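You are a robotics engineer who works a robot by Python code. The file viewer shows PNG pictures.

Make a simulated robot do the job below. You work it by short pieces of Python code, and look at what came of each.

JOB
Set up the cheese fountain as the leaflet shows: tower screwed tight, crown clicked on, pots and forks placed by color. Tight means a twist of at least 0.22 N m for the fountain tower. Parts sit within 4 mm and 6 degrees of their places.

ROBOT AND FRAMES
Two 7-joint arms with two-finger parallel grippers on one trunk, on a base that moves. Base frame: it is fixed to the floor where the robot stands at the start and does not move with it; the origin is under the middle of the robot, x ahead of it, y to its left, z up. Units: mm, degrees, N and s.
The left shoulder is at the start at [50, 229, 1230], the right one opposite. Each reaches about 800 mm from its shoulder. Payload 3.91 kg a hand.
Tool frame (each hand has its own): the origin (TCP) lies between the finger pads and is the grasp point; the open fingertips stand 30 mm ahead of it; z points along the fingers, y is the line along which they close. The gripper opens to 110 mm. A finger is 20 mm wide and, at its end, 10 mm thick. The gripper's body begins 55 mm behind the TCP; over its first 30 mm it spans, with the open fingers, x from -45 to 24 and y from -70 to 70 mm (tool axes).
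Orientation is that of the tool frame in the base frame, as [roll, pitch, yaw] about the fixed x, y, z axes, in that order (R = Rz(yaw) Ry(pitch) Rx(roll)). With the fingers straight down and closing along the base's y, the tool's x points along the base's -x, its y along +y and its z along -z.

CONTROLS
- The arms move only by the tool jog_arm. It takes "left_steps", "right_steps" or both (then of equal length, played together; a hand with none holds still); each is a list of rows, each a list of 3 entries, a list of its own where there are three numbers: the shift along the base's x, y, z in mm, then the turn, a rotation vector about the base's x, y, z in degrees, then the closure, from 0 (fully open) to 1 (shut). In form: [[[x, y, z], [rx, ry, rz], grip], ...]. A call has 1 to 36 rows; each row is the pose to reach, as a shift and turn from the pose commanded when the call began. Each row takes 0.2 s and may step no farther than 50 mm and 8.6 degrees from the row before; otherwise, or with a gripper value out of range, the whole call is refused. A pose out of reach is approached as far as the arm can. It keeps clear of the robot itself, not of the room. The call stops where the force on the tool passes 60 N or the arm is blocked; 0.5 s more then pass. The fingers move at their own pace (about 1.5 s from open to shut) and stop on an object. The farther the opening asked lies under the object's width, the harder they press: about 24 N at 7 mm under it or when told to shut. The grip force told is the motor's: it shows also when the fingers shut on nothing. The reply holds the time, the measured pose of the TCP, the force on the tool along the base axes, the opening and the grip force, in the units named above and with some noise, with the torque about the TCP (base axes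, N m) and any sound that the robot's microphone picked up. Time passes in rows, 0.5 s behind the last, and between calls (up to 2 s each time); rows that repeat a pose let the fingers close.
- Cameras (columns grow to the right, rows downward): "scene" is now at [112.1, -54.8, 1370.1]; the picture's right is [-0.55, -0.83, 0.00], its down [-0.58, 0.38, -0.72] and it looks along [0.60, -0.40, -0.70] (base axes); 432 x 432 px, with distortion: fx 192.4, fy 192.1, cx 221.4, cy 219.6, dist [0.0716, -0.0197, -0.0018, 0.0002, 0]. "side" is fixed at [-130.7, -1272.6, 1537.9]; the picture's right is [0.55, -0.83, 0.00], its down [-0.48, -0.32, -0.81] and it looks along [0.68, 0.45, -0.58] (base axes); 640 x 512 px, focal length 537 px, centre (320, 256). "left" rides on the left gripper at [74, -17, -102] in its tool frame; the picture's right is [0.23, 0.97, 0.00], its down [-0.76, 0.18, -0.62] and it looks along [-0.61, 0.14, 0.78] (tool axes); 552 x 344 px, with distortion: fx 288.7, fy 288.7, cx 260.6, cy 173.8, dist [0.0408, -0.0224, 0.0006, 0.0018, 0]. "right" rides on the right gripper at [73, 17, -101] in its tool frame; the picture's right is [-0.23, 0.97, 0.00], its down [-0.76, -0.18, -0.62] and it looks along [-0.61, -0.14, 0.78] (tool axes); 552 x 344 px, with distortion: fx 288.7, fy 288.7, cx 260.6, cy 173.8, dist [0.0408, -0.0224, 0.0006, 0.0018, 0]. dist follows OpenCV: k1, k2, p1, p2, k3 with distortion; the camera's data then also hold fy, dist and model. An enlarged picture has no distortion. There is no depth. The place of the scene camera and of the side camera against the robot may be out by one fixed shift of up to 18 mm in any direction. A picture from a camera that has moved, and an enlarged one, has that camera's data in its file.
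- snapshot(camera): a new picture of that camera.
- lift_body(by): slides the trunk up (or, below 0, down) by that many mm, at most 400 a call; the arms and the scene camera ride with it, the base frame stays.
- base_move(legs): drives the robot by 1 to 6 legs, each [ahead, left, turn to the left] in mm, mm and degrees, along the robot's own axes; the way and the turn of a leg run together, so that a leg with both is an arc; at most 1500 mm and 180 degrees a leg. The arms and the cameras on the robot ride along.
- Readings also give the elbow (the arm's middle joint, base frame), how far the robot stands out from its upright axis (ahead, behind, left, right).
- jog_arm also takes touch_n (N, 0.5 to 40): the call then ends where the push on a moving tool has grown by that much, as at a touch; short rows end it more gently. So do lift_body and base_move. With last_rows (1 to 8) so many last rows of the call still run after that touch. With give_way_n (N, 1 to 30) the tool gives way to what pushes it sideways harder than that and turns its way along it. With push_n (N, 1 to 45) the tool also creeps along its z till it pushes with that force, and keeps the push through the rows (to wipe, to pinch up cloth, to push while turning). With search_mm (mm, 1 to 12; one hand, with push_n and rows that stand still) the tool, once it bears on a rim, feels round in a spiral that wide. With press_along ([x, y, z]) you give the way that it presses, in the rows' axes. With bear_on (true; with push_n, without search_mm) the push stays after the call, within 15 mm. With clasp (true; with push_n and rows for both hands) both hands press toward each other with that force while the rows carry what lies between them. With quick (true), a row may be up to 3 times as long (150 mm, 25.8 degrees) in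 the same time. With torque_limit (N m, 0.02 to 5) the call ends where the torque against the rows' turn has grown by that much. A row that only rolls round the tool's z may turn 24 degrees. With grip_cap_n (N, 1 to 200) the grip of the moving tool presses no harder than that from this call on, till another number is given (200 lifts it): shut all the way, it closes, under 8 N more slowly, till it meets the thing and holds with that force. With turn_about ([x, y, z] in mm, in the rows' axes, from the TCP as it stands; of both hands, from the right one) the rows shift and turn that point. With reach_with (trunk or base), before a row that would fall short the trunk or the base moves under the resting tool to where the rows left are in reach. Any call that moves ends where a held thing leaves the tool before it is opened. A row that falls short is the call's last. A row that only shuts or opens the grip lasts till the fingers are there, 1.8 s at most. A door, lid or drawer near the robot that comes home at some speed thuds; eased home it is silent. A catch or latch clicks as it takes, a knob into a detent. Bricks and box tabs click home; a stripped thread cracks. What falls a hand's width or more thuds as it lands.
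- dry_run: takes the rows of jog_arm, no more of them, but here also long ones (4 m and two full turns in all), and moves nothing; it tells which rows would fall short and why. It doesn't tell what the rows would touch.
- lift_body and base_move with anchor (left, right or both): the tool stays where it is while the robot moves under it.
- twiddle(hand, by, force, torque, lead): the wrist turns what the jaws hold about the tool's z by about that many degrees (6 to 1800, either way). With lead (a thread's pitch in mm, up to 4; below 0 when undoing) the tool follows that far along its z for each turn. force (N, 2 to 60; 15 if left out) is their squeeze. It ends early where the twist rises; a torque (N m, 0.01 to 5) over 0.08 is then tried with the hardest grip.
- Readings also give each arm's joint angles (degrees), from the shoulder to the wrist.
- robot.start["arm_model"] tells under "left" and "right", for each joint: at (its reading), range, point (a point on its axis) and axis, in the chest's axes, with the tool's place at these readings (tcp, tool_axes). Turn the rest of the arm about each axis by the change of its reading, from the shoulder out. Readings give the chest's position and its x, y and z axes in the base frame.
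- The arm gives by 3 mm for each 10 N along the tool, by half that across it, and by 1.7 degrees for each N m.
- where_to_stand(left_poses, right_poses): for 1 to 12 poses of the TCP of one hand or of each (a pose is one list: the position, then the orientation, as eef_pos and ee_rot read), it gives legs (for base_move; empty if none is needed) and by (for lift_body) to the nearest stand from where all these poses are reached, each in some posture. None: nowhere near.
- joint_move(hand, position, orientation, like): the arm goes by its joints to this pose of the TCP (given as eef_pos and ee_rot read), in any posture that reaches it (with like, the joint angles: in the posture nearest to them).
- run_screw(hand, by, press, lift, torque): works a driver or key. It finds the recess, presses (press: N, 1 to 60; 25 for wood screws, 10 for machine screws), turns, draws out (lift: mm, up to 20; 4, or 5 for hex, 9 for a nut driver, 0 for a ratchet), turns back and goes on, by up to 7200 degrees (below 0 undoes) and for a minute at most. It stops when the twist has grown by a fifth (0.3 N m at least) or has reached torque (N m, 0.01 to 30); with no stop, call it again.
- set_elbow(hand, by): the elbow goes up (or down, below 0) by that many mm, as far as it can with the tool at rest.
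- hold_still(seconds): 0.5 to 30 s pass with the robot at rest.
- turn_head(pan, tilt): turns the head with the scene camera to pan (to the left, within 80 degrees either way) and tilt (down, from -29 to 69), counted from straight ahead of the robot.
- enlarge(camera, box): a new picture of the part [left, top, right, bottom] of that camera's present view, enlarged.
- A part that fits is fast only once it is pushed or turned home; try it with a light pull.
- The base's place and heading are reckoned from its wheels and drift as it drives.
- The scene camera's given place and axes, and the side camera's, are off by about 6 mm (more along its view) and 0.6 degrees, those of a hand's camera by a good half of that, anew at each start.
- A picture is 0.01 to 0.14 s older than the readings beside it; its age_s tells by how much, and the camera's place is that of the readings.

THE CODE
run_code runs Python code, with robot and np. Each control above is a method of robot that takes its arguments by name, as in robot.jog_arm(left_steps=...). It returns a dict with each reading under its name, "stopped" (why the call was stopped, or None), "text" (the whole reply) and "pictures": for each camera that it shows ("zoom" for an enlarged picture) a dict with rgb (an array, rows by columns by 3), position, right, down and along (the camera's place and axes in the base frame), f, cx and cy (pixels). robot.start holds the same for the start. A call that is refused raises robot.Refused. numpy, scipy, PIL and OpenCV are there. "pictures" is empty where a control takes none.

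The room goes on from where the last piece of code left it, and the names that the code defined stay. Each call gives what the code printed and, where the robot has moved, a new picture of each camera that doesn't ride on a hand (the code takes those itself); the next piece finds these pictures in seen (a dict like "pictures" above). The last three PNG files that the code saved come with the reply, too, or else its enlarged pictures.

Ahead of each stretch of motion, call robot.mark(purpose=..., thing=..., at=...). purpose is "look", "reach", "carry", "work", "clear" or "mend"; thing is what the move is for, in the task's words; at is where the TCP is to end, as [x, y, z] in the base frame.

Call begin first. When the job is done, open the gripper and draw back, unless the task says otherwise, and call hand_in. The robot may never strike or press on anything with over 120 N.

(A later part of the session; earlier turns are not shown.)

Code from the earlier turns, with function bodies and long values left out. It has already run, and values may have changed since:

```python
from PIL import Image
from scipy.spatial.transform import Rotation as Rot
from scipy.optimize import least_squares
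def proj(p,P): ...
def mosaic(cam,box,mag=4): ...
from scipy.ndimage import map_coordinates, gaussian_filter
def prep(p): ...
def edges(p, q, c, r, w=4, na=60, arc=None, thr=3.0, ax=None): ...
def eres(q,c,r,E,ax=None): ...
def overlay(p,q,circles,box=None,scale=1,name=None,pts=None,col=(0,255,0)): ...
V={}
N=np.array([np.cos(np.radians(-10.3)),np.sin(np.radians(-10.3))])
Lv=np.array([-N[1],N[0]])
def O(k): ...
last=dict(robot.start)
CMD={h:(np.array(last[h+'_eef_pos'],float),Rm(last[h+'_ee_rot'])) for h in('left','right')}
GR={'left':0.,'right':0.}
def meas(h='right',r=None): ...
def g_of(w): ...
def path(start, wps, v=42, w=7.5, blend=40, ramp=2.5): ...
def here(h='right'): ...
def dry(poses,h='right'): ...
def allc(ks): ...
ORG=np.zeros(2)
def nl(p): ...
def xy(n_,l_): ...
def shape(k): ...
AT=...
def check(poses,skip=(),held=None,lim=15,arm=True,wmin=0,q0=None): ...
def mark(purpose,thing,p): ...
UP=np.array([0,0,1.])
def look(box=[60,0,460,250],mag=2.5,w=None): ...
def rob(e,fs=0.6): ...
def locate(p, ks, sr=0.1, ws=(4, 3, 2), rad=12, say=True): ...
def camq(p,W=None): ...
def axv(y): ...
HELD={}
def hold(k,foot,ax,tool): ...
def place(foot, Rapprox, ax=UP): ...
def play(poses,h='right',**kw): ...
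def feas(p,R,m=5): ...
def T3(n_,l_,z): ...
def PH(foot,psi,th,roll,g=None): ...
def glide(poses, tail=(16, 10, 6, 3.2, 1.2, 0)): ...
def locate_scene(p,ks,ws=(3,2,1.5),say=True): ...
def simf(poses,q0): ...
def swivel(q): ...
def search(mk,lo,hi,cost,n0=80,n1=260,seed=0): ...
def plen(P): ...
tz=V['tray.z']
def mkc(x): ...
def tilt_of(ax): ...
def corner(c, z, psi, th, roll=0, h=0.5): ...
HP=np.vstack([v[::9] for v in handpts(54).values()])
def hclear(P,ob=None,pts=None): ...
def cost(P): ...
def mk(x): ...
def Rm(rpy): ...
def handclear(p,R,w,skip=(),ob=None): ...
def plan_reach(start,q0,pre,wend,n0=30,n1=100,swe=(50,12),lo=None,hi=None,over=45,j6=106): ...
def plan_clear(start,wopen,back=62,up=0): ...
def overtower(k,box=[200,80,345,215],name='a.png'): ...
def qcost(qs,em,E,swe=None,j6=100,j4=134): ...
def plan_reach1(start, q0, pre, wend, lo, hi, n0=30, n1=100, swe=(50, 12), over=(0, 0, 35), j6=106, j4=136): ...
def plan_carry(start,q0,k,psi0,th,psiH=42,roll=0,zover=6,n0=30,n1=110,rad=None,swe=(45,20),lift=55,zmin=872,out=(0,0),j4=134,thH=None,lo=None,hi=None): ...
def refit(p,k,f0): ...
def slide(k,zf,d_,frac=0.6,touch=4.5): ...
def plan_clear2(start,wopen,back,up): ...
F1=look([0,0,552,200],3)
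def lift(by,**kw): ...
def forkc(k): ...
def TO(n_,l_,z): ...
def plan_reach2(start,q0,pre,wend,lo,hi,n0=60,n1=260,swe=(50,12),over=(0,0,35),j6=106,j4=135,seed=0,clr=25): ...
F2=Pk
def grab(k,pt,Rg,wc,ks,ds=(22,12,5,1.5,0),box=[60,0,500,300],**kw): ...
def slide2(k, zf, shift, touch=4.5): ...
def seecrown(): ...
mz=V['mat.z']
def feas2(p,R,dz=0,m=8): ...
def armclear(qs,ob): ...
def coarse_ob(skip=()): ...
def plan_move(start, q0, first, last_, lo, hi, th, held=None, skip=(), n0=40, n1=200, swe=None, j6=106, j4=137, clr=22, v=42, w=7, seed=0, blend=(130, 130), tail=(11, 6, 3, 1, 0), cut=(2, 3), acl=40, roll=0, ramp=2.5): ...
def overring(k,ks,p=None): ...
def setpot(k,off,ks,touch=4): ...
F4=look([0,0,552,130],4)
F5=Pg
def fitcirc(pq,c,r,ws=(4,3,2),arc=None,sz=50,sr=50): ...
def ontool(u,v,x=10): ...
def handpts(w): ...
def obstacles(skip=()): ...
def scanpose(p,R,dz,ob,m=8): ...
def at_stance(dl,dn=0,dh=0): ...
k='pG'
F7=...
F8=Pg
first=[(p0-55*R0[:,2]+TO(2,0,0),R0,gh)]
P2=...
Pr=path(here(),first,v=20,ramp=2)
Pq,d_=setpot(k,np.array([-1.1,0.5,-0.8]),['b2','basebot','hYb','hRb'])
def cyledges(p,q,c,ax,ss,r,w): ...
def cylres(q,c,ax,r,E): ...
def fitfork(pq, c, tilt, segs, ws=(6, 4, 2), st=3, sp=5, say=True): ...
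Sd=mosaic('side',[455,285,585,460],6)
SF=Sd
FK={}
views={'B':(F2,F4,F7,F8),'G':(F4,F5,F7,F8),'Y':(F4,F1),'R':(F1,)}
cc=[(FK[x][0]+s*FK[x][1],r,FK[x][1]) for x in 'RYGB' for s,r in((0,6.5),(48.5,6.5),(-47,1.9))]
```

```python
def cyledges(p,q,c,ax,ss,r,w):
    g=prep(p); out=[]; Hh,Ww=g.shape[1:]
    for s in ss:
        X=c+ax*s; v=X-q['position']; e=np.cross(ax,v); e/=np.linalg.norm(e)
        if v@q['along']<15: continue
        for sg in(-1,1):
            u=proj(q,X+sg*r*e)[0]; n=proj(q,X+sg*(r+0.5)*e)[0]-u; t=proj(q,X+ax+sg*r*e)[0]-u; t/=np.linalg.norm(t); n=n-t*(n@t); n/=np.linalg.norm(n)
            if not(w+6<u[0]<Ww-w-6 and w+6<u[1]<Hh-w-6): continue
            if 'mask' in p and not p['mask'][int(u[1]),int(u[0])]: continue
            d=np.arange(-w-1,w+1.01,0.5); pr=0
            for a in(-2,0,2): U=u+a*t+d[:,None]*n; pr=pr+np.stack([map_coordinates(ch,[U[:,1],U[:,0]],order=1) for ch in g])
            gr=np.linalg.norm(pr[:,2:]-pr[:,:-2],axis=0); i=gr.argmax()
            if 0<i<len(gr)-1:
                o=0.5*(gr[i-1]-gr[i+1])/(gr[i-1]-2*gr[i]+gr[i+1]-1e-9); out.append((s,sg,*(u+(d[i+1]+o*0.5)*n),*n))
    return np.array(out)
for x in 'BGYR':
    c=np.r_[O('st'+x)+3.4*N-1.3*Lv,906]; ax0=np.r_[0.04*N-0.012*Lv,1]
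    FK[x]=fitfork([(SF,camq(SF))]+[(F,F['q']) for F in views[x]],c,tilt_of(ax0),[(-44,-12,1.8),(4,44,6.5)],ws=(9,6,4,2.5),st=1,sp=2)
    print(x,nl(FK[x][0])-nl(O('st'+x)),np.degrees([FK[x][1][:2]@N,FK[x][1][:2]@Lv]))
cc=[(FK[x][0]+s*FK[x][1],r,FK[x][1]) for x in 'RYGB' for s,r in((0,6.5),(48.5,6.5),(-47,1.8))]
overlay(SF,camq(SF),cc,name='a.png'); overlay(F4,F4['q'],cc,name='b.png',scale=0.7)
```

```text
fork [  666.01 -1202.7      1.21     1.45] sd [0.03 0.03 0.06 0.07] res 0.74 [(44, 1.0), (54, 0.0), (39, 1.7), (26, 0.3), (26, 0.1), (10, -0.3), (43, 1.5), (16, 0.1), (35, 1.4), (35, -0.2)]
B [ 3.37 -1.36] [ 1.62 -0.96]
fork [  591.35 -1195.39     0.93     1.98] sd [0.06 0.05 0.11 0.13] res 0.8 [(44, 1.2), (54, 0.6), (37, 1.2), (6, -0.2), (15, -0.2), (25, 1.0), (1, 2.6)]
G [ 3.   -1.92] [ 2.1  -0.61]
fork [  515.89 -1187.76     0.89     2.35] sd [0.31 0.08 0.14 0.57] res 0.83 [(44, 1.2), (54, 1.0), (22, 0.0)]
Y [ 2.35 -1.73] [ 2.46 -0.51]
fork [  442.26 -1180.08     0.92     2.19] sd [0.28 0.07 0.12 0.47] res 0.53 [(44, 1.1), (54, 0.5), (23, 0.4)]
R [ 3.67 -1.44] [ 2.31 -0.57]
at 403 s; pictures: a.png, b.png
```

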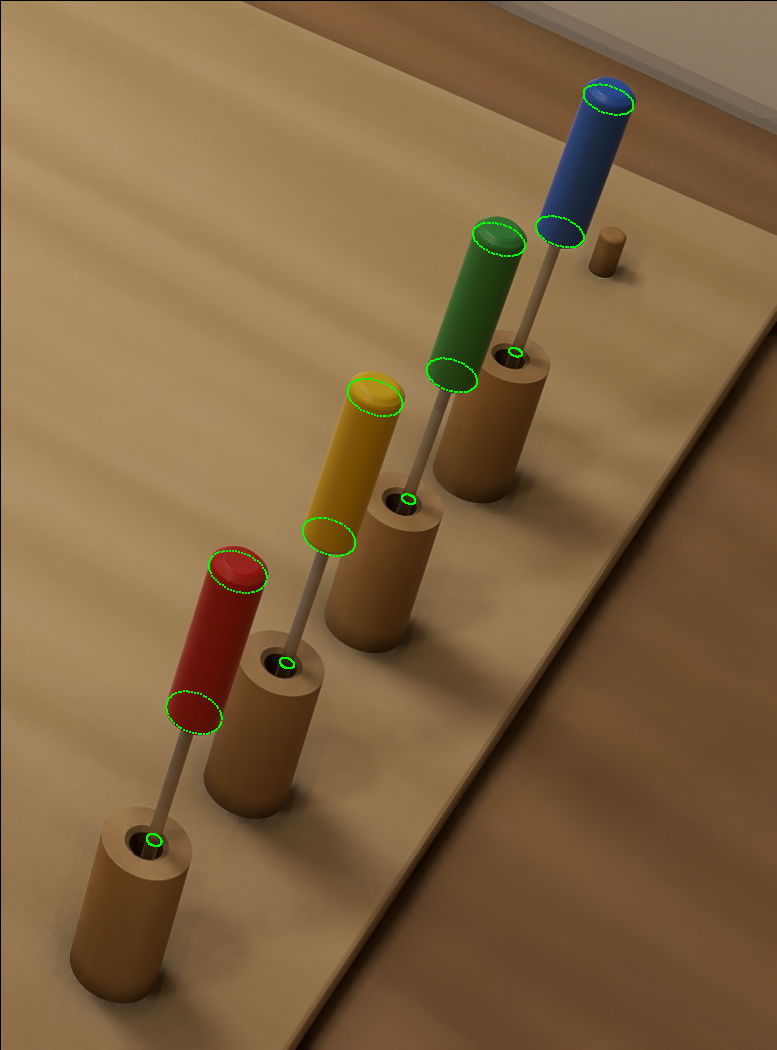

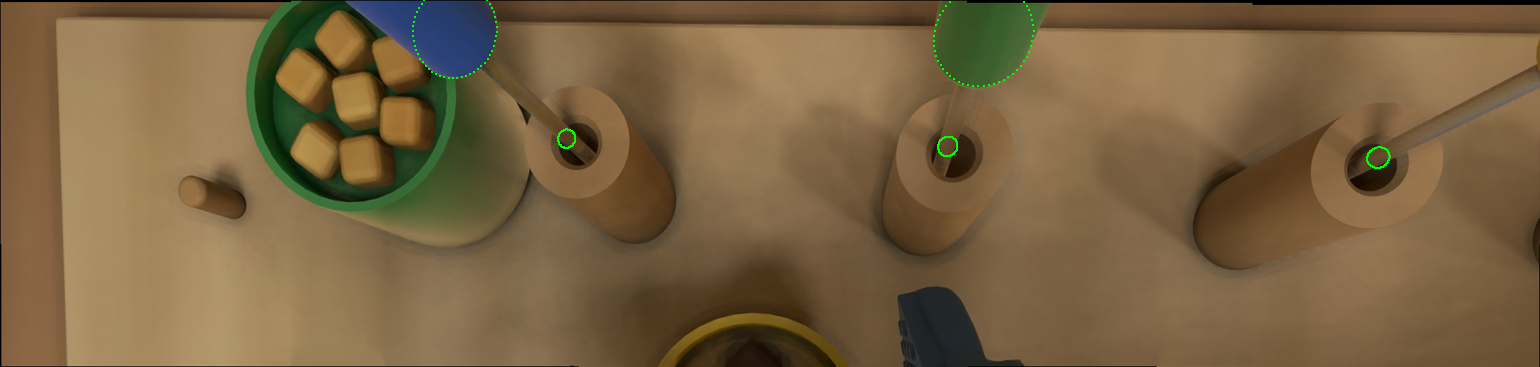

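```python
axF=np.r_[np.tan(np.radians(1.65))*N-np.tan(np.radians(0.85))*Lv,1]; axF/=np.linalg.norm(axF)
LF=97.0
for x in 'BGYR':
    FK[x]=(np.r_[O('st'+x)+3.3*N-1.5*Lv,906],axF); AT['f'+x]=np.r_[FK[x][0][:2]+0.8*N-0.4*Lv,tz]
_shape0=shape
def shape(k):
    if k[0]=='f': return [(3,0,20),(2,20,96),(6.8,96,149)]
    return _shape0(k)
def forkgrasp(x,psi,th,s=15,h=3):
    c,ax=FK[x]; p,R=corner(c[:2],c[2]+s,psi,th,h=h); A=Rot.align_vectors([ax],[UP])[0].as_matrix(); return c+A@(p-c),A@R
x='B'; k='fB'; psi0,th0=-62,40
pg,Rg=forkgrasp(x,psi0,th0); print(handclear(pg,Rg,36,(k,)),feas(pg,Rg))
Pc=plan_clear(here(),60,back=22,up=22); q1=simf(Pc,last['right_joint angles'])[0][-1]; print(q1,swivel(q1))
ge=g_of(36); pre=pg-42*Rg[:,2]
P,qe=plan_move(Pc[-1],q1,[],[(pre-40*Rg[:,2]+TO(0,15,-10),Rg,ge),(pre,Rg,ge)],[540,-560,910,-10,25,660,-880,930,-60,25],[640,-440,990,30,50,840,-640,1030,10,50],th0,swe=(38,10),tail=(9,4,1,0),clr=28,cut=(1,4))
check(Pc+P,lim=28); t_=dry(Pc+P)
qg=simf([(pg-d*Rg[:,2],Rg,ge) for d in(28,14,0)],qe)[0][-1]; print(qg.round())
def plan_fork(start,q0,x,psiH,th,lo,hi,zh=6,**kw):
    p0,R0,g=start; ax=R0@HELD['ax']; zt=V['hold.z']; c=O('h'+x); a=xy(np.cos(np.radians(psiH)),np.sin(np.radians(psiH)))-ORG
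    first=[(p0+ax*82,R0,g)]; last_=[PH([*(c+kw.pop('side',0)),zt+zh+20],psiH,th,0,g),PH([*c,zt+zh],psiH,th,0,g)]
    ob=coarse_ob(); m=4; nv=len(lo)//m; pts=np.vstack([HP,HELD['pts'][::6]]); swe=kw.get('swe'); clr=kw.get('clr',25)
    def mk(x_): return path(start,first+[PH(T3(*x_[i*m:i*m+3]),x_[i*m+3],th,0,g) for i in range(nv)]+last_,v=42,w=7,blend=[22]+[130]*nv+[20,0],ramp=3.5)
    def cost(P):
        qs,em,E=simf(P,q0)
        return qcost(qs,em,E,swe=swe,j6=107,j4=136)+plen(P)+max(0,clr-hclear(P[6:-5],ob,pts))*0.8+max(0,45-armclear(qs[::2],ob))*0.4
    x_=search(mk,lo,hi,cost,kw.get('n0',30),kw.get('n1',140),kw.get('seed',0)); P=glide(mk(x_),(11,6,3,1,0)); qs,em,E=simf(P,q0); print('path',len(P),qs[-1].round(0),'sw',swivel(qs[-1]).round(),qs.min(0).round(0),qs.max(0).round(0),round(em,1)); return P,qs[-1]
AT0=dict(AT); hold(k,FK[x][0]-LF*axF,axF,(pg,Rg)); gh=g_of(13)
try:
    P2,qe2=plan_fork((pg,Rg,gh),qg,x,14,th0,[740,-880,870,-55],[880,-600,920,30])
    check(P2,held=HELD['pts'],q0=qg,lim=25)
    Pd=[PH([*O('h'+x),z],14,th0,0,gh) for z in(865,840,815)]; check(Pd,q0=qe2,lim=40)
finally: AT.update(AT0)
```

```text
[('fG', (28.0, 'fing')), ('standB', (62.7, 'fing'))] d 497 sw -20..90 at 50: [ -29.   42.   60.   79.   11.  -81. -115.] ez 1077
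[   9.23    5.84  -42.8   103.39  -36.01  -93.58 -108.44] 13.0143242957586
search 20.4 [ 593. -444.  938.   28.   36.  741. -831.  966.  -38.   43.]
path 23 [ -30.   41.   62.   88.   11.  -89. -115.] sw 48.0 [ -34.    7.  -42.   88.  -34. -100. -124.] [   9.   41.   62.  136.   11.  -89. -106.] 1.8
clear: fing-pG 6.2@0.01, fing-rG 12.4@0.0, fing-fB 15.0@0.99, fing-pB 18.1@0.0, fing-rB 24.6@0.0, fing-pY 25.7@0.0, fing-table 27.5@0.0
joints end [ -30.   41.   62.   88.   10.  -89. -115.] min [ -33.    6.  -43.   88.  -36. -100. -124.] max [   9.   41.   62.  136.   10.  -87. -105.] err 0.2
28 rows: every row is in reach
[ -29.   42.   60.   79.   10.  -81. -116.]
search 16.4 [ 799. -736.  884.   -3.]
path 24 [  20.   37.  -21.  115.    7.  -99. -118.] sw 43.0 [ -34.   37.  -21.   79.    7. -102. -126.] [  21.   49.   67.  129.   20.  -82. -116.] 1.3
clear: held-standB -10.6@0.01, held-hB 5.1@0.99, held-table 6.0@0.0
joints end [  20.   37.  -20.  115.    7.  -99. -119.] min [ -34.   37.  -20.   79.    7. -102. -125.] max [  21.   48.   67.  129.   20.  -82. -116.] err 0.2
clear: 
joints end [  15.   36.  -23.  110.    4.  -90. -116.] min [  15.   36.  -23.  110.    4.  -98. -118.] max [  19.   37.  -21.  115.    7.  -90. -116.] err 0.1
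at 403 s; pictures: scene, side
```

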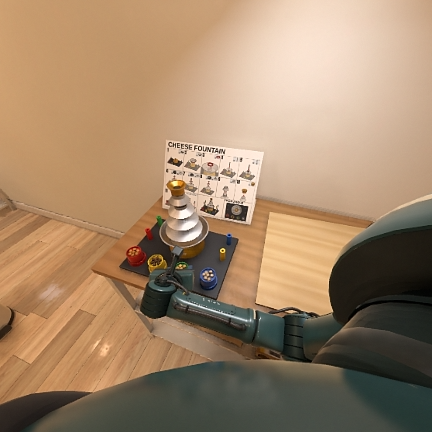

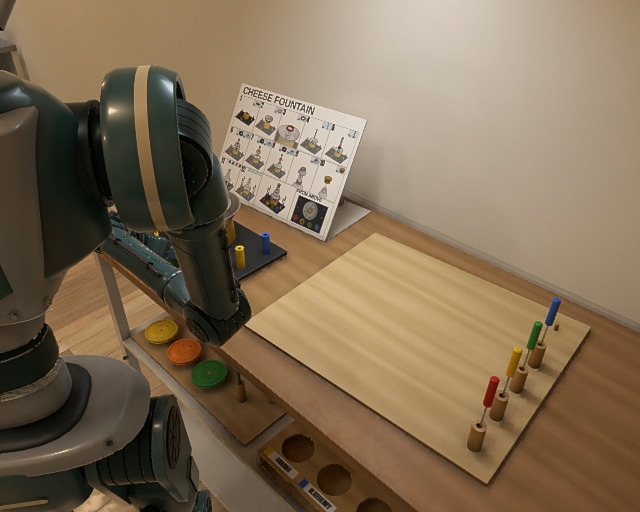

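```python
mark('clear','green pot',Pc[-1][0]); r=play(Pc)
mark('reach','blue fork',pg); r=play(P)
def seefork(x,ks,name='a.png'):
    p=look([0,0,552,300]); locate(p,ks,0.08,rad=10); t,R=p['tool']; print('located-cmd',t-CMD['right'][0],np.degrees(Rot.from_matrix(R@CMD['right'][1].T).as_rotvec()),'read-cmd',meas()[0]-CMD['right'][0])
    c,ax=FK[x]; overlay(p,p['q'],[(c+s*ax,r_,ax) for s,r_ in((0,6.5),(49,6.5),(-47,1.5))]+allc(ks),name=name); return p
Pk=seefork(x,['stB','stG','stY'])
```

```text
t 404.4 stop: None | eef_pos=[455.1, -461.9, 907.1] ee_rot=[180.0, -47.9, 8.9] wrist_force=[-0.2, 0.7, 0.3] ft_torque=[0.0, 0.01, 0.01] width=60.5 grip_force=0.2 joint angles=[9.4, 5.4, -43.1, 103.2, -36.5, -94.3, -108.1] elbow=[309.5, -775.5, 968.5] chest z 1273.1 
t 409.2 stop: None | eef_pos=[655.7, -1170.3, 983.5] ee_rot=[178.2, -38.3, -69.7] wrist_force=[0.0, 0.0, 0.0] ft_torque=[-0.01, 0.03, 0.03] width=36.2 grip_force=0.1 joint angles=[-29.8, 40.2, 61.9, 88.9, 10.3, -90.3, -115.4] elbow=[327.0, -1036.3, 1067.4] chest z 1272.4 
tool [  656.   -1170.18   982.77] minus cmd [-0.3   0.46 -0.72] [ 0.13  0.42 -0.01]
located: off [ 0.77  0.8  -0.01 -0.04  0.03  0.07] sd [0.18 0.18 0.23 0.07 0.06 0.04] res 0.25 n 241 tool [  656.77 -1169.38   982.76]
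located-cmd [ 0.47  1.26 -0.73] [0.09 0.45 0.06] read-cmd [-0.6   0.33  0.01]
at 409 s; pictures: scene, side, a.png
```

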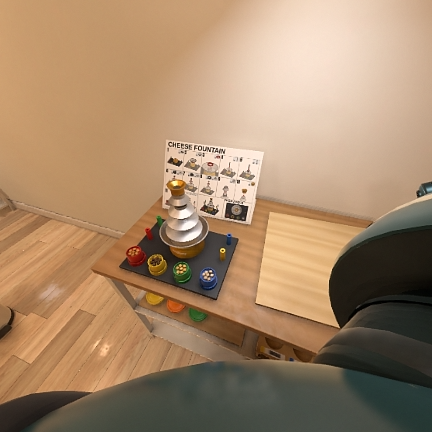

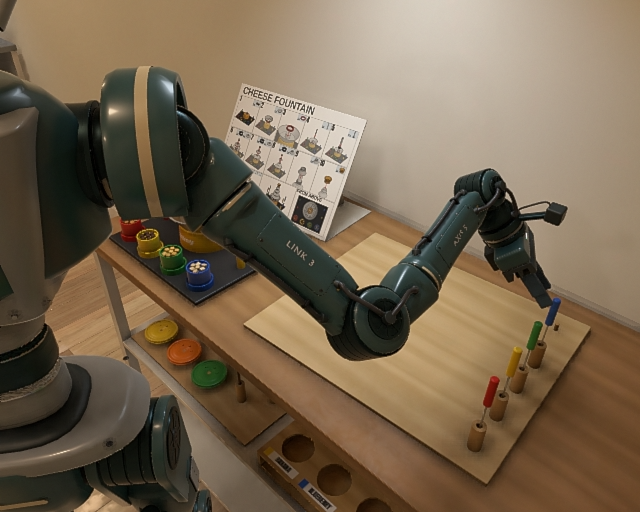

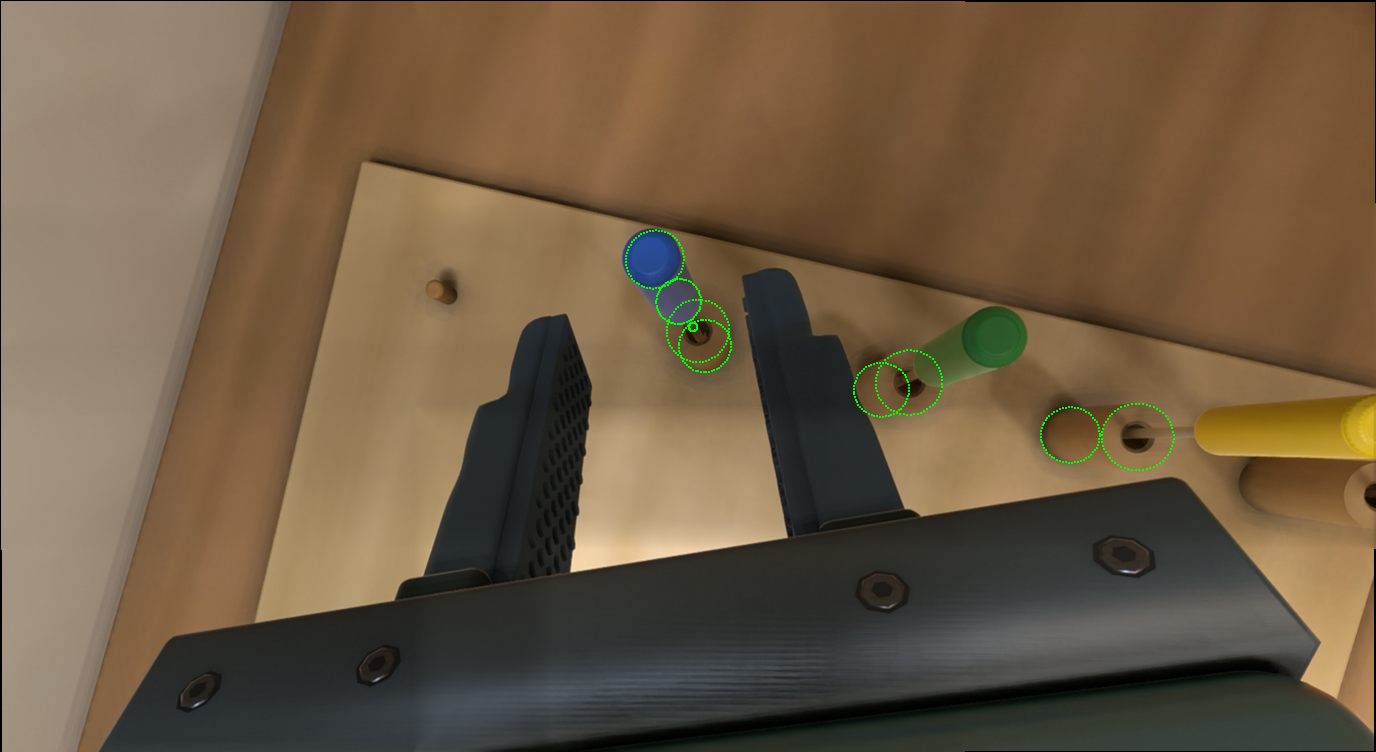

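```python
F9=Pk
def grabfork(x,pg,Rg,off,ks):
    CMD['right']=(CMD['right'][0]+off,CMD['right'][1]); g0=GR['right']
    P=[(pg-d*Rg[:,2],Rg,g_of(w)) for d,w in((34,35),(21,32),(9,28),(2.5,25),(0,24))]+[(pg,Rg,g_of(4))]
    r=play(P)
    p=look([0,0,552,300]); locate(p,ks,0.08,rad=10); print('located-cmd',p['tool'][0]-CMD['right'][0])
    return p
def forkinhand(x,p,c=None,ax=None,sidebox=None,segs=((-44,-4,1.55),(3,12,6.5))):
    t,R=p['tool']
    if c is None: c,ax=FK[x]
    S=mosaic('side',sidebox or [455,285,585,460],6); S['st']='S0'; qS=camq(S)
    # handle top from the hand camera, shaft from the side camera, axis between the pads
    y0=np.r_[c[:2],tilt_of(ax)]; y=y0.copy()
    for w in(6,4,2.5):
        cc,a=np.r_[y[:2],c[2]],axv(y[2:]); ob=[(r_,cyledges(S,qS,cc,a,np.arange(lo,hi,1.0),r_,min(w,0.9*r_*qS['f']/np.linalg.norm(cc-qS['position'])))) for lo,hi,r_ in segs]; ob=[o for o in ob if len(o[1])]
        Et=edges(p,p['q'],cc+49*a,6.7,w=w,arc=None,na=72,ax=a)
        def ee(y):
            cc,a=np.r_[y[:2],c[2]],axv(y[2:]); return np.concatenate([cylres(qS,cc,a,r_,E) for r_,E in ob]+[eres(p['q'],cc+49*a,6.7,Et,a)])
        def pri(y):
            cc,a=np.r_[y[:2],c[2]],axv(y[2:]); return np.r_[((cc+18*a-t)@R[:,1]+0.1)/0.05,((cc+42*a-t)@R[:,1]+0.1)/0.05]
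        y=least_squares(lambda y:np.r_[rob(ee(y),max(0.7,w/4)),pri(y)],y).x
    cc,a=np.r_[y[:2],c[2]],axv(y[2:]); print('fork moved',(y-y0).round(2),'res',np.median(np.abs(ee(y))).round(2),'pads',(pri(y)*0.05).round(2))
    cs=[(cc+s*a,r_,a) for s,r_ in((0,6.5),(49,6.7),(-20,1.5),(-47,1.5))]
    u=proj(qS,cc)[0]; A=overlay(S,qS,cs,box=[u[0]-150,u[1]-220,u[0]+150,u[1]+280],scale=1.4); u=proj(p['q'],cc+49*a)[0]; B=overlay(p,p['q'],cs,box=[u[0]-175,u[1]-175,u[0]+175,u[1]+175],scale=2)
    im=Image.new('RGB',(A.size[0]+B.size[0],700)); im.paste(A,(0,0)); im.paste(B,(A.size[0],0)); im.save('a.png')
    return cc,a
Pg=grabfork(x,pg,Rg,np.array([0.3,0.9,-0.5]),['stG','stY'])
cF,aF=forkinhand(x,Pg)
```

```text
t 411.1 stop: None | eef_pos=[663.8, -1196.7, 954.0] ee_rot=[178.2, -38.2, -69.7] wrist_force=[0.3, 0.1, 0.0] ft_torque=[-0.01, 0.02, 0.0] width=12.0 grip_force=17.4 joint angles=[-28.9, 41.2, 60.7, 79.6, 10.4, -82.3, -116.2] elbow=[333.8, -1035.3, 1073.8] chest z 1272.4 
tool [  664.67 -1197.     953.37] minus cmd [ 0.41 -1.47  2.75] [0.07 0.43 0.  ]
located: off [ 0.26  0.82 -0.81 -0.01  0.02 -0.  ] sd [0.35 0.19 1.35 0.07 0.07 0.08] res 0.16 n 84 tool [  664.93 -1196.19   952.56]
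located-cmd [ 0.67 -0.66  1.94]
fork moved [ 0.17 -0.11 -0.02  0.49] res 0.34 pads [ 0.01 -0.02]
at 411 s; pictures: scene, side, a.png
```

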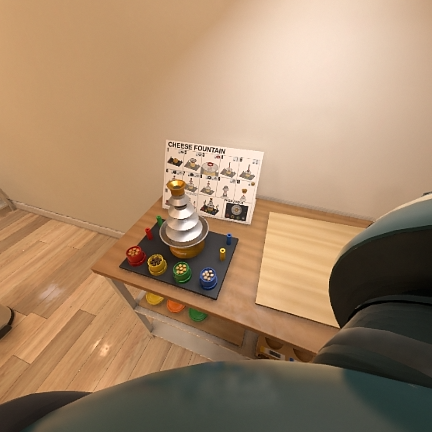

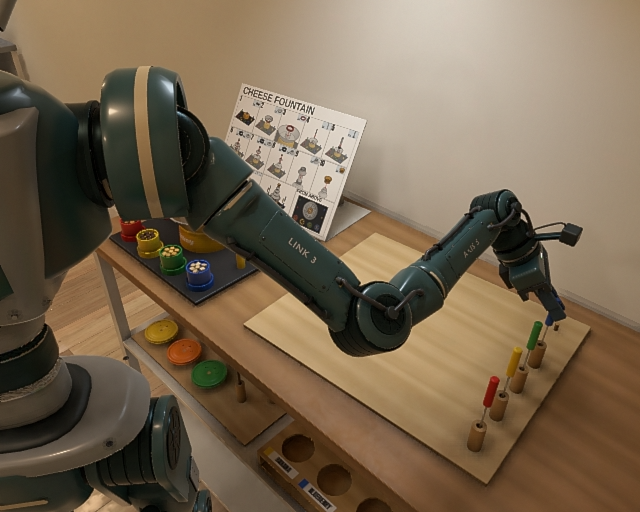

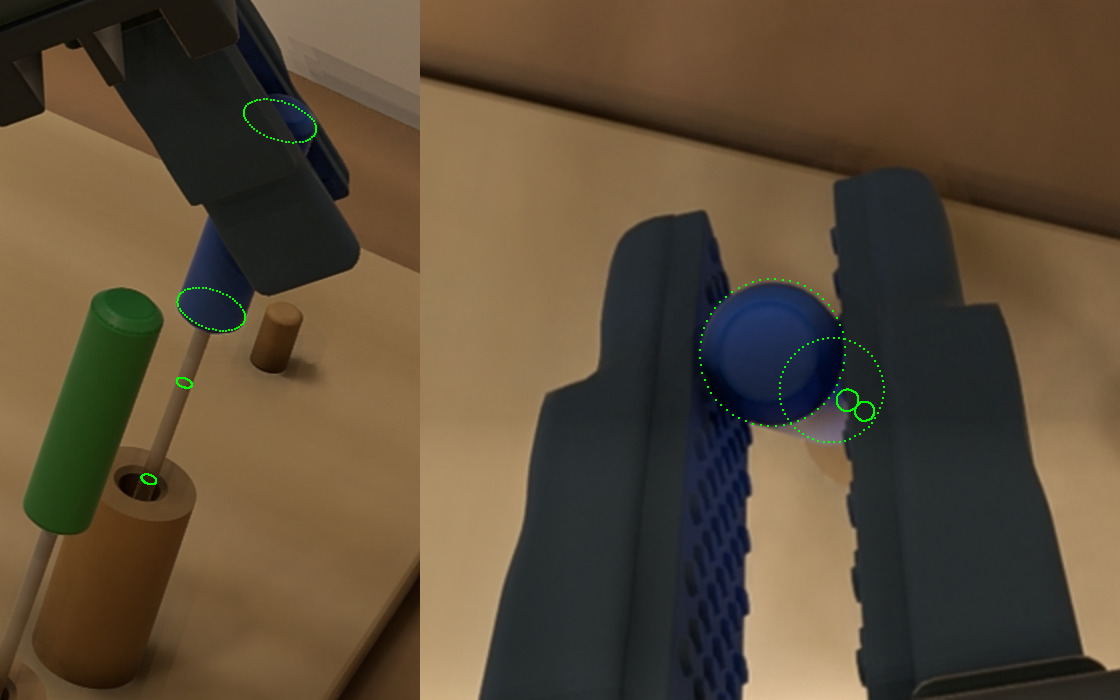

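```python
def plan_fork(start,q0,x,psiH,th,lo,hi,zh=6,**kw):
    p0,R0,g=start; ax=R0@HELD['ax']; zt=V['hold.z']; c=O('h'+x)
    Pe=[(p0+ax*d,R0,g) for d in(3,10,20,32,45)]; st=Pe[-1]
    first=[(p0+ax*88,R0,g)]; last_=[PH([*(c+kw.pop('side',0)),zt+zh+18],psiH,th,0,g),PH([*c,zt+zh],psiH,th,0,g)]
    ob=coarse_ob(); m=4; nv=len(lo)//m; pts=np.vstack([HP,HELD['pts'][::6]]); swe=kw.get('swe'); clr=kw.get('clr',25)
    def mk(x_): return Pe+path(st,first+[PH(T3(*x_[i*m:i*m+3]),x_[i*m+3],th,0,g) for i in range(nv)]+last_,v=42,w=7,blend=[20]+[130]*nv+[20,0],ramp=2)
    def cost(P):
        qs,em,E=simf(P,q0)
        return qcost(qs,em,E,swe=swe,j6=107,j4=136)+plen(P)+max(0,clr-hclear(P[8:-5],ob,pts))*0.8+max(0,45-armclear(qs[::2],ob))*0.4
    x_=search(mk,lo,hi,cost,kw.get('n0',30),kw.get('n1',140),kw.get('seed',0)); P=glide(mk(x_),(11,6,3,1,0)); qs,em,E=simf(P,q0); print('path',len(P),qs[-1].round(0),'sw',swivel(qs[-1]).round(),qs.min(0).round(0),qs.max(0).round(0),round(em,1)); return P,qs[-1]
hold(k,cF-LF*aF,aF,Pg['tool']); print(HELD['foot'],HELD['ax'])
psiH=14
P,qe=plan_fork(here(),last['right_joint angles'],x,psiH,th0,[740,-880,880,-55],[880,-600,920,30],swe=(42,10))
print([round(float(np.linalg.norm(a[0]-b[0]))) for a,b in zip(P[1:],P[:-1])])
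check(P[5:],held=HELD['pts'],lim=25,wmin=12,q0=simf(P[:5],last['right_joint angles'])[0][-1]); t_=dry(P)
if 'every row' in t_:
    mark('carry','blue fork',place([*O('h'+x),814],P[-1][1])[0]); r=play(P)
    Pq=look([0,0,552,300]); locate(Pq,['hY','b2','basebot','hB'][:3],0.08,rad=10); t,R=Pq['tool']; tip=t+R@HELD['foot']; axn=R@HELD['ax']; print('tip-hole',tip-np.r_[O('h'+x),V['hold.z']],tilt_of(axn))
    cs=[(tip+s*axn,r_,axn) for s,r_ in((0,3),(LF,6.5),(LF+49,6.6))]+allc(['hB','hY'])
    overlay(Pq,Pq['q'],cs+allc(['b2']),name='a.png')
    S=mosaic('scene',[205,195,255,265],6); S['st']='Ac'; A=overlay(S,camq(S),cs,scale=2)
    S2=mosaic('side',[225,185,300,275],6); S2['st']='S0'; B=overlay(S2,camq(S2),cs,scale=1.4)
    im=Image.new('RGB',(A.size[0]+B.size[0],max(A.size[1],B.size[1]))); im.paste(A,(0,0)); im.paste(B,(A.size[0],0)); im.save('b.png')
```

```text
[-85.81   0.03 115.12] [ 0.64 -0.   -0.77]
search 16.5 [ 784. -661.  880.    8.]
path 27 [  20.   37.  -20.  115.    7.  -99. -119.] sw 43.0 [ -33.   37.  -20.   79.    7. -101. -125.] [  21.   49.   68.  129.   20.  -82. -116.] 1.3
[7, 10, 12, 13, 10, 26, 33, 39, 39, 39, 39, 39, 39, 39, 39, 39, 39, 39, 40, 40, 40, 22, 4, 3, 2, 1]
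clear: held-standB 3.1@0.0, held-hB 5.1@0.99
joints end [  20.   36.  -20.  115.    7.  -99. -119.] min [ -33.   36.  -20.   83.    7. -102. -125.] max [  21.   49.   68.  129.   20.  -89. -119.] err 0.2
27 rows: every row is in reach
t 416.7 stop: None | eef_pos=[642.5, -588.7, 1015.3] ee_rot=[179.6, -39.9, 5.3] wrist_force=[-0.6, -0.2, 0.0] ft_torque=[-0.01, -0.02, 0.03] width=11.9 grip_force=17.2 joint angles=[19.9, 36.1, -20.1, 115.2, 6.5, -100.1, -119.5] elbow=[451.5, -865.8, 1039.9] chest z 1273.3 
tool [ 642.83 -589.44 1012.57] minus cmd [-0.19 -0.31 -0.42] [-0.36  0.04  0.02]
located: off [ 0.68  0.1   0.01 -0.01 -0.01 -0.  ] sd [0.36 0.42 0.83 0.08 0.08 0.08] res 0.14 n 59 tool [ 643.5  -589.34 1012.57]
tip-hole [ 0.41 -1.14  5.58] [-0.37  0.03]
at 417 s; pictures: scene, side, a.png, b.png
```

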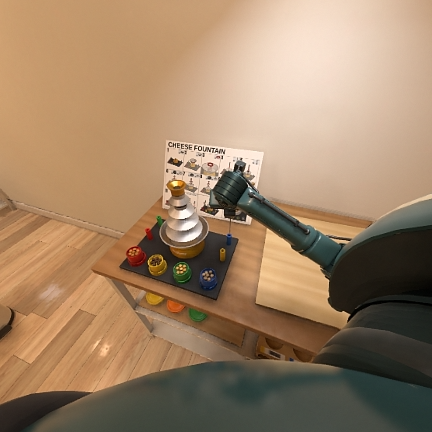

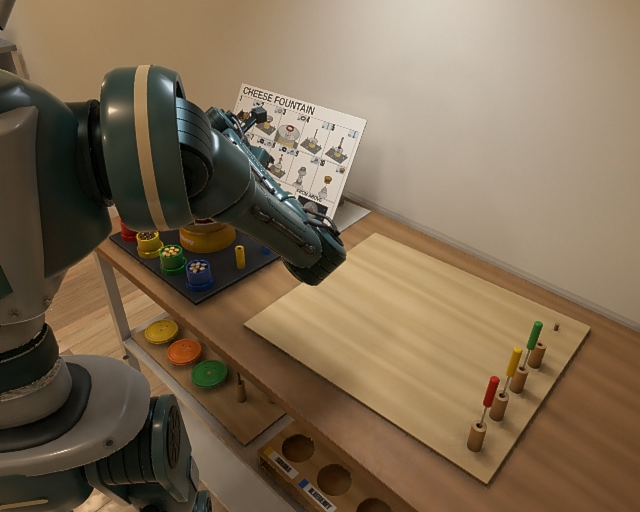

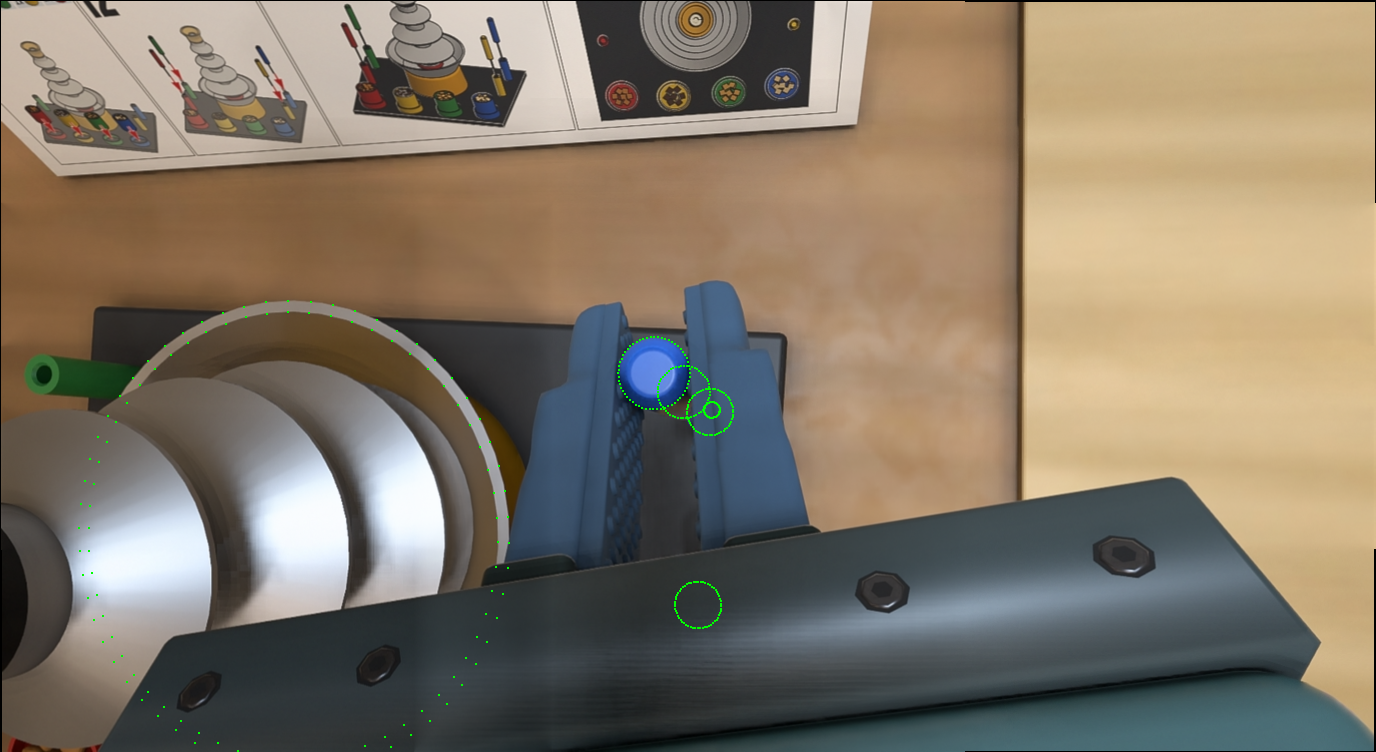

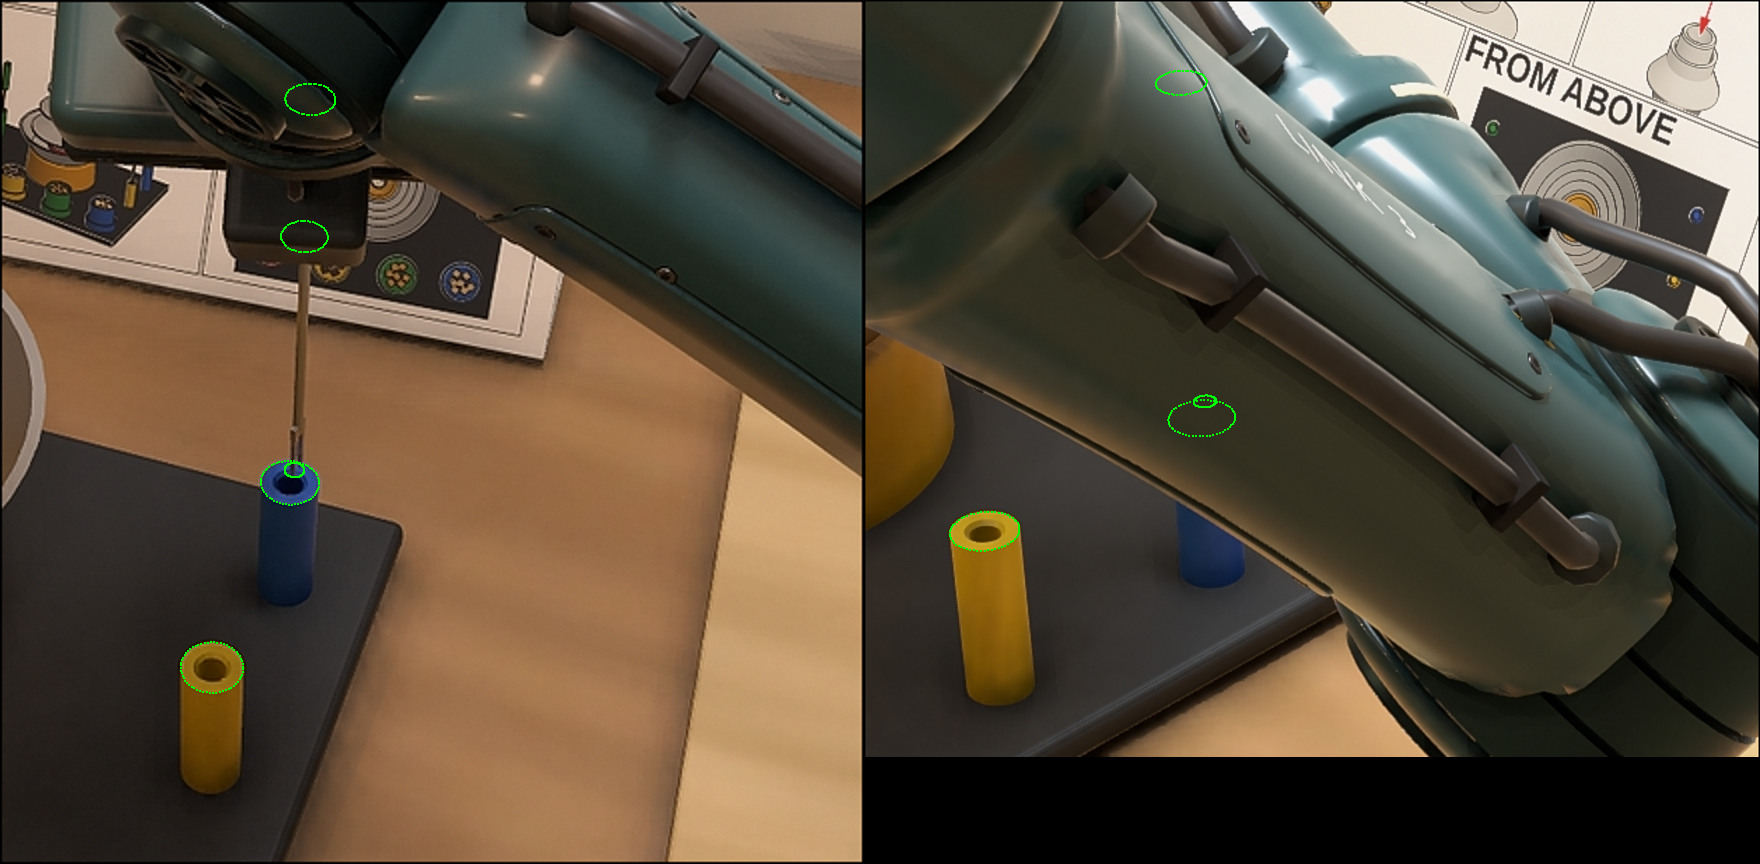

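```python
def overholder(x,ks,p=None,name='a.png'):
    p=p or look([0,0,552,300]); locate(p,ks,0.08,rad=10); t,R=p['tool']; tip=t+R@HELD['foot']; axn=R@HELD['ax']; hole=np.r_[O('h'+x),V['hold.z']]
    print('tip-hole',(tip-hole).round(2),'tilt',tilt_of(axn).round(2),'loc-cmd',(t-CMD['right'][0]).round(2),'read-cmd',(meas()[0]-CMD['right'][0]).round(2))
    s0=robot.snapshot(camera='scene')['pictures']['scene']; s0['cam']='scene'; u=proj(s0,hole+20*UP)[0]
    S=mosaic('scene',[u[0]-36,u[1]-36,u[0]+36,u[1]+36],6); S['st']=SCST; locate_scene(S,['h'+x]+{'B':['hY'],'Y':['hB'],'G':['hR'],'R':['hG']}[x][:0]); qS=S['q']
    E=cyledges(S,qS,tip,axn,np.arange(26,70,1.0),1.55,3.5)
    v=hole-qS['position']; e=np.cross(UP,v); e/=np.linalg.norm(e)
    if len(E)>10:
        y=least_squares(lambda y:np.r_[rob(cylres(qS,tip+y[0]*e,axn+np.radians(y[1])*e,1.55,E)),y[1]/0.3],[0,0]).x; print('scene: tip off model by',(y[0]*e).round(2),round(y[1],2),len(E)); tip=tip+y[0]*e
    u=proj(qS,hole)[0]; overlay(S,qS,[(tip,3,axn),(hole,9)],box=[u[0]-60,u[1]-130,u[0]+60,u[1]+40],scale=5,name=name)
    print('tip-hole',(tip-hole).round(2)); return p,tip-hole
SCST='Ac'
Pq,d_=overholder(x,['b2','hG'],Pq)
```

```text
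located: off [ 0.64 -0.05  0.23 -0.    0.    0.01] sd [0.3  0.28 0.68 0.07 0.08 0.05] res 0.14 n 127 tool [ 643.47 -589.48 1012.8 ]
tip-hole [ 0.34 -1.25  5.81] tilt [-0.36  0.04] loc-cmd [ 0.46 -0.35 -0.18] read-cmd [-0.51  0.43  2.32]
scene off [-0.07  0.07  0.04  0.    0.    0.  ] res 0.15
scene: tip off model by [ 0.02 -0.22 -0.  ] -0.01 59
tip-hole [ 0.37 -1.47  5.81]
at 417 s; pictures: a.png
```

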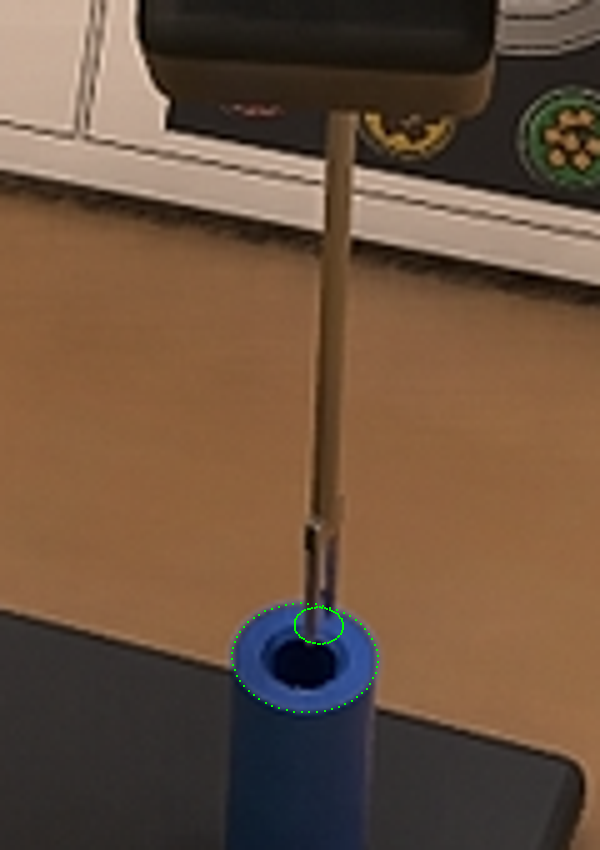

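```python
def setfork(x,d_,frac=0.8,touch=3):
    Rc=CMD['right'][1]; g=GR['right']; zt=V['hold.z']; c=O('h'+x)-frac*d_[:2]
    Pd=[(*place([*c,z],Rc),g) for z in (zt+4,zt+1.5,zt-1,zt-5,zt-13,zt-24,zt-35,mz+7,mz+3,mz+0.5,mz-2.5)]
    r=play(Pd,touch_n=touch); t,R=meas(); print('tip read',(t+R@HELD['foot']-np.r_[O('h'+x),mz]).round(2))
    CMD['right']=(np.r_[Pd[-1][0][:2],t[2] if r['stopped'] else Pd[-1][0][2]],Pd[-1][1])
def forkset(x,ks):
    p=look([0,0,552,300]); locate(p,ks,0.08,rad=10); t,R=p['tool']; tip=t+R@HELD['foot']; axn=R@HELD['ax']; print('tip seen',(tip-np.r_[O('h'+x),mz]).round(2),'loc-cmd',(t-CMD['right'][0]).round(2))
    cs=[(tip+s*axn,r_,axn) for s,r_ in((LF,6.5),(LF+49,6.6))]
    s0=robot.snapshot(camera='scene')['pictures']['scene']; s0['cam']='scene'; u=proj(s0,np.r_[O('h'+x),890])[0]
    S=mosaic('scene',[u[0]-36,u[1]-36,u[0]+36,u[1]+36],6); S['st']=SCST; A=overlay(S,camq(S),cs+allc(['h'+x]),scale=1.6); B=overlay(p,p['q'],cs+allc(ks),scale=0.8)
    im=Image.new('RGB',(A.size[0]+B.size[0],max(A.size[1],B.size[1]))); im.paste(A,(0,0)); im.paste(B,(A.size[0],0)); im.save('a.png'); return p
setfork(x,d_); Pq=forkset(x,['b2','hG'])
```

```text
t 420.4 stop: stopped in row 11 (right hand): the force on the tool changed by as much as was asked; the commanded pose now lies on the row's line, as far along as the tool got | eef_pos=[640.4, -589.6, 958.7] ee_rot=[179.6, -40.0, 5.2] wrist_force=[1.1, 0.6, -0.4] ft_torque=[0.02, -0.04, -0.01] width=11.9 grip_force=17.1 joint angles=[14.7, 34.8, -22.1, 110.4, 2.4, -91.5, -116.6] elbow=[431.1, -878.0, 1027.8] chest z 1273.0 
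  off by [-2.32 -1.65  4.03] 0.39
tip read [-2.38 -1.39  1.54]
tool [ 641.48 -589.7   957.07] minus cmd [-1.24 -1.75 -1.63] [-0.38 -0.06 -0.12]
located: off [-0.1   0.82  0.32 -0.   -0.   -0.  ] sd [0.31 0.37 0.69 0.08 0.08 0.08] res 0.19 n 53 tool [ 641.38 -588.88  957.39]
tip seen [-1.49 -0.72  0.23] loc-cmd [-1.34 -0.93 -1.31]
at 420 s; pictures: scene, side, a.png
```

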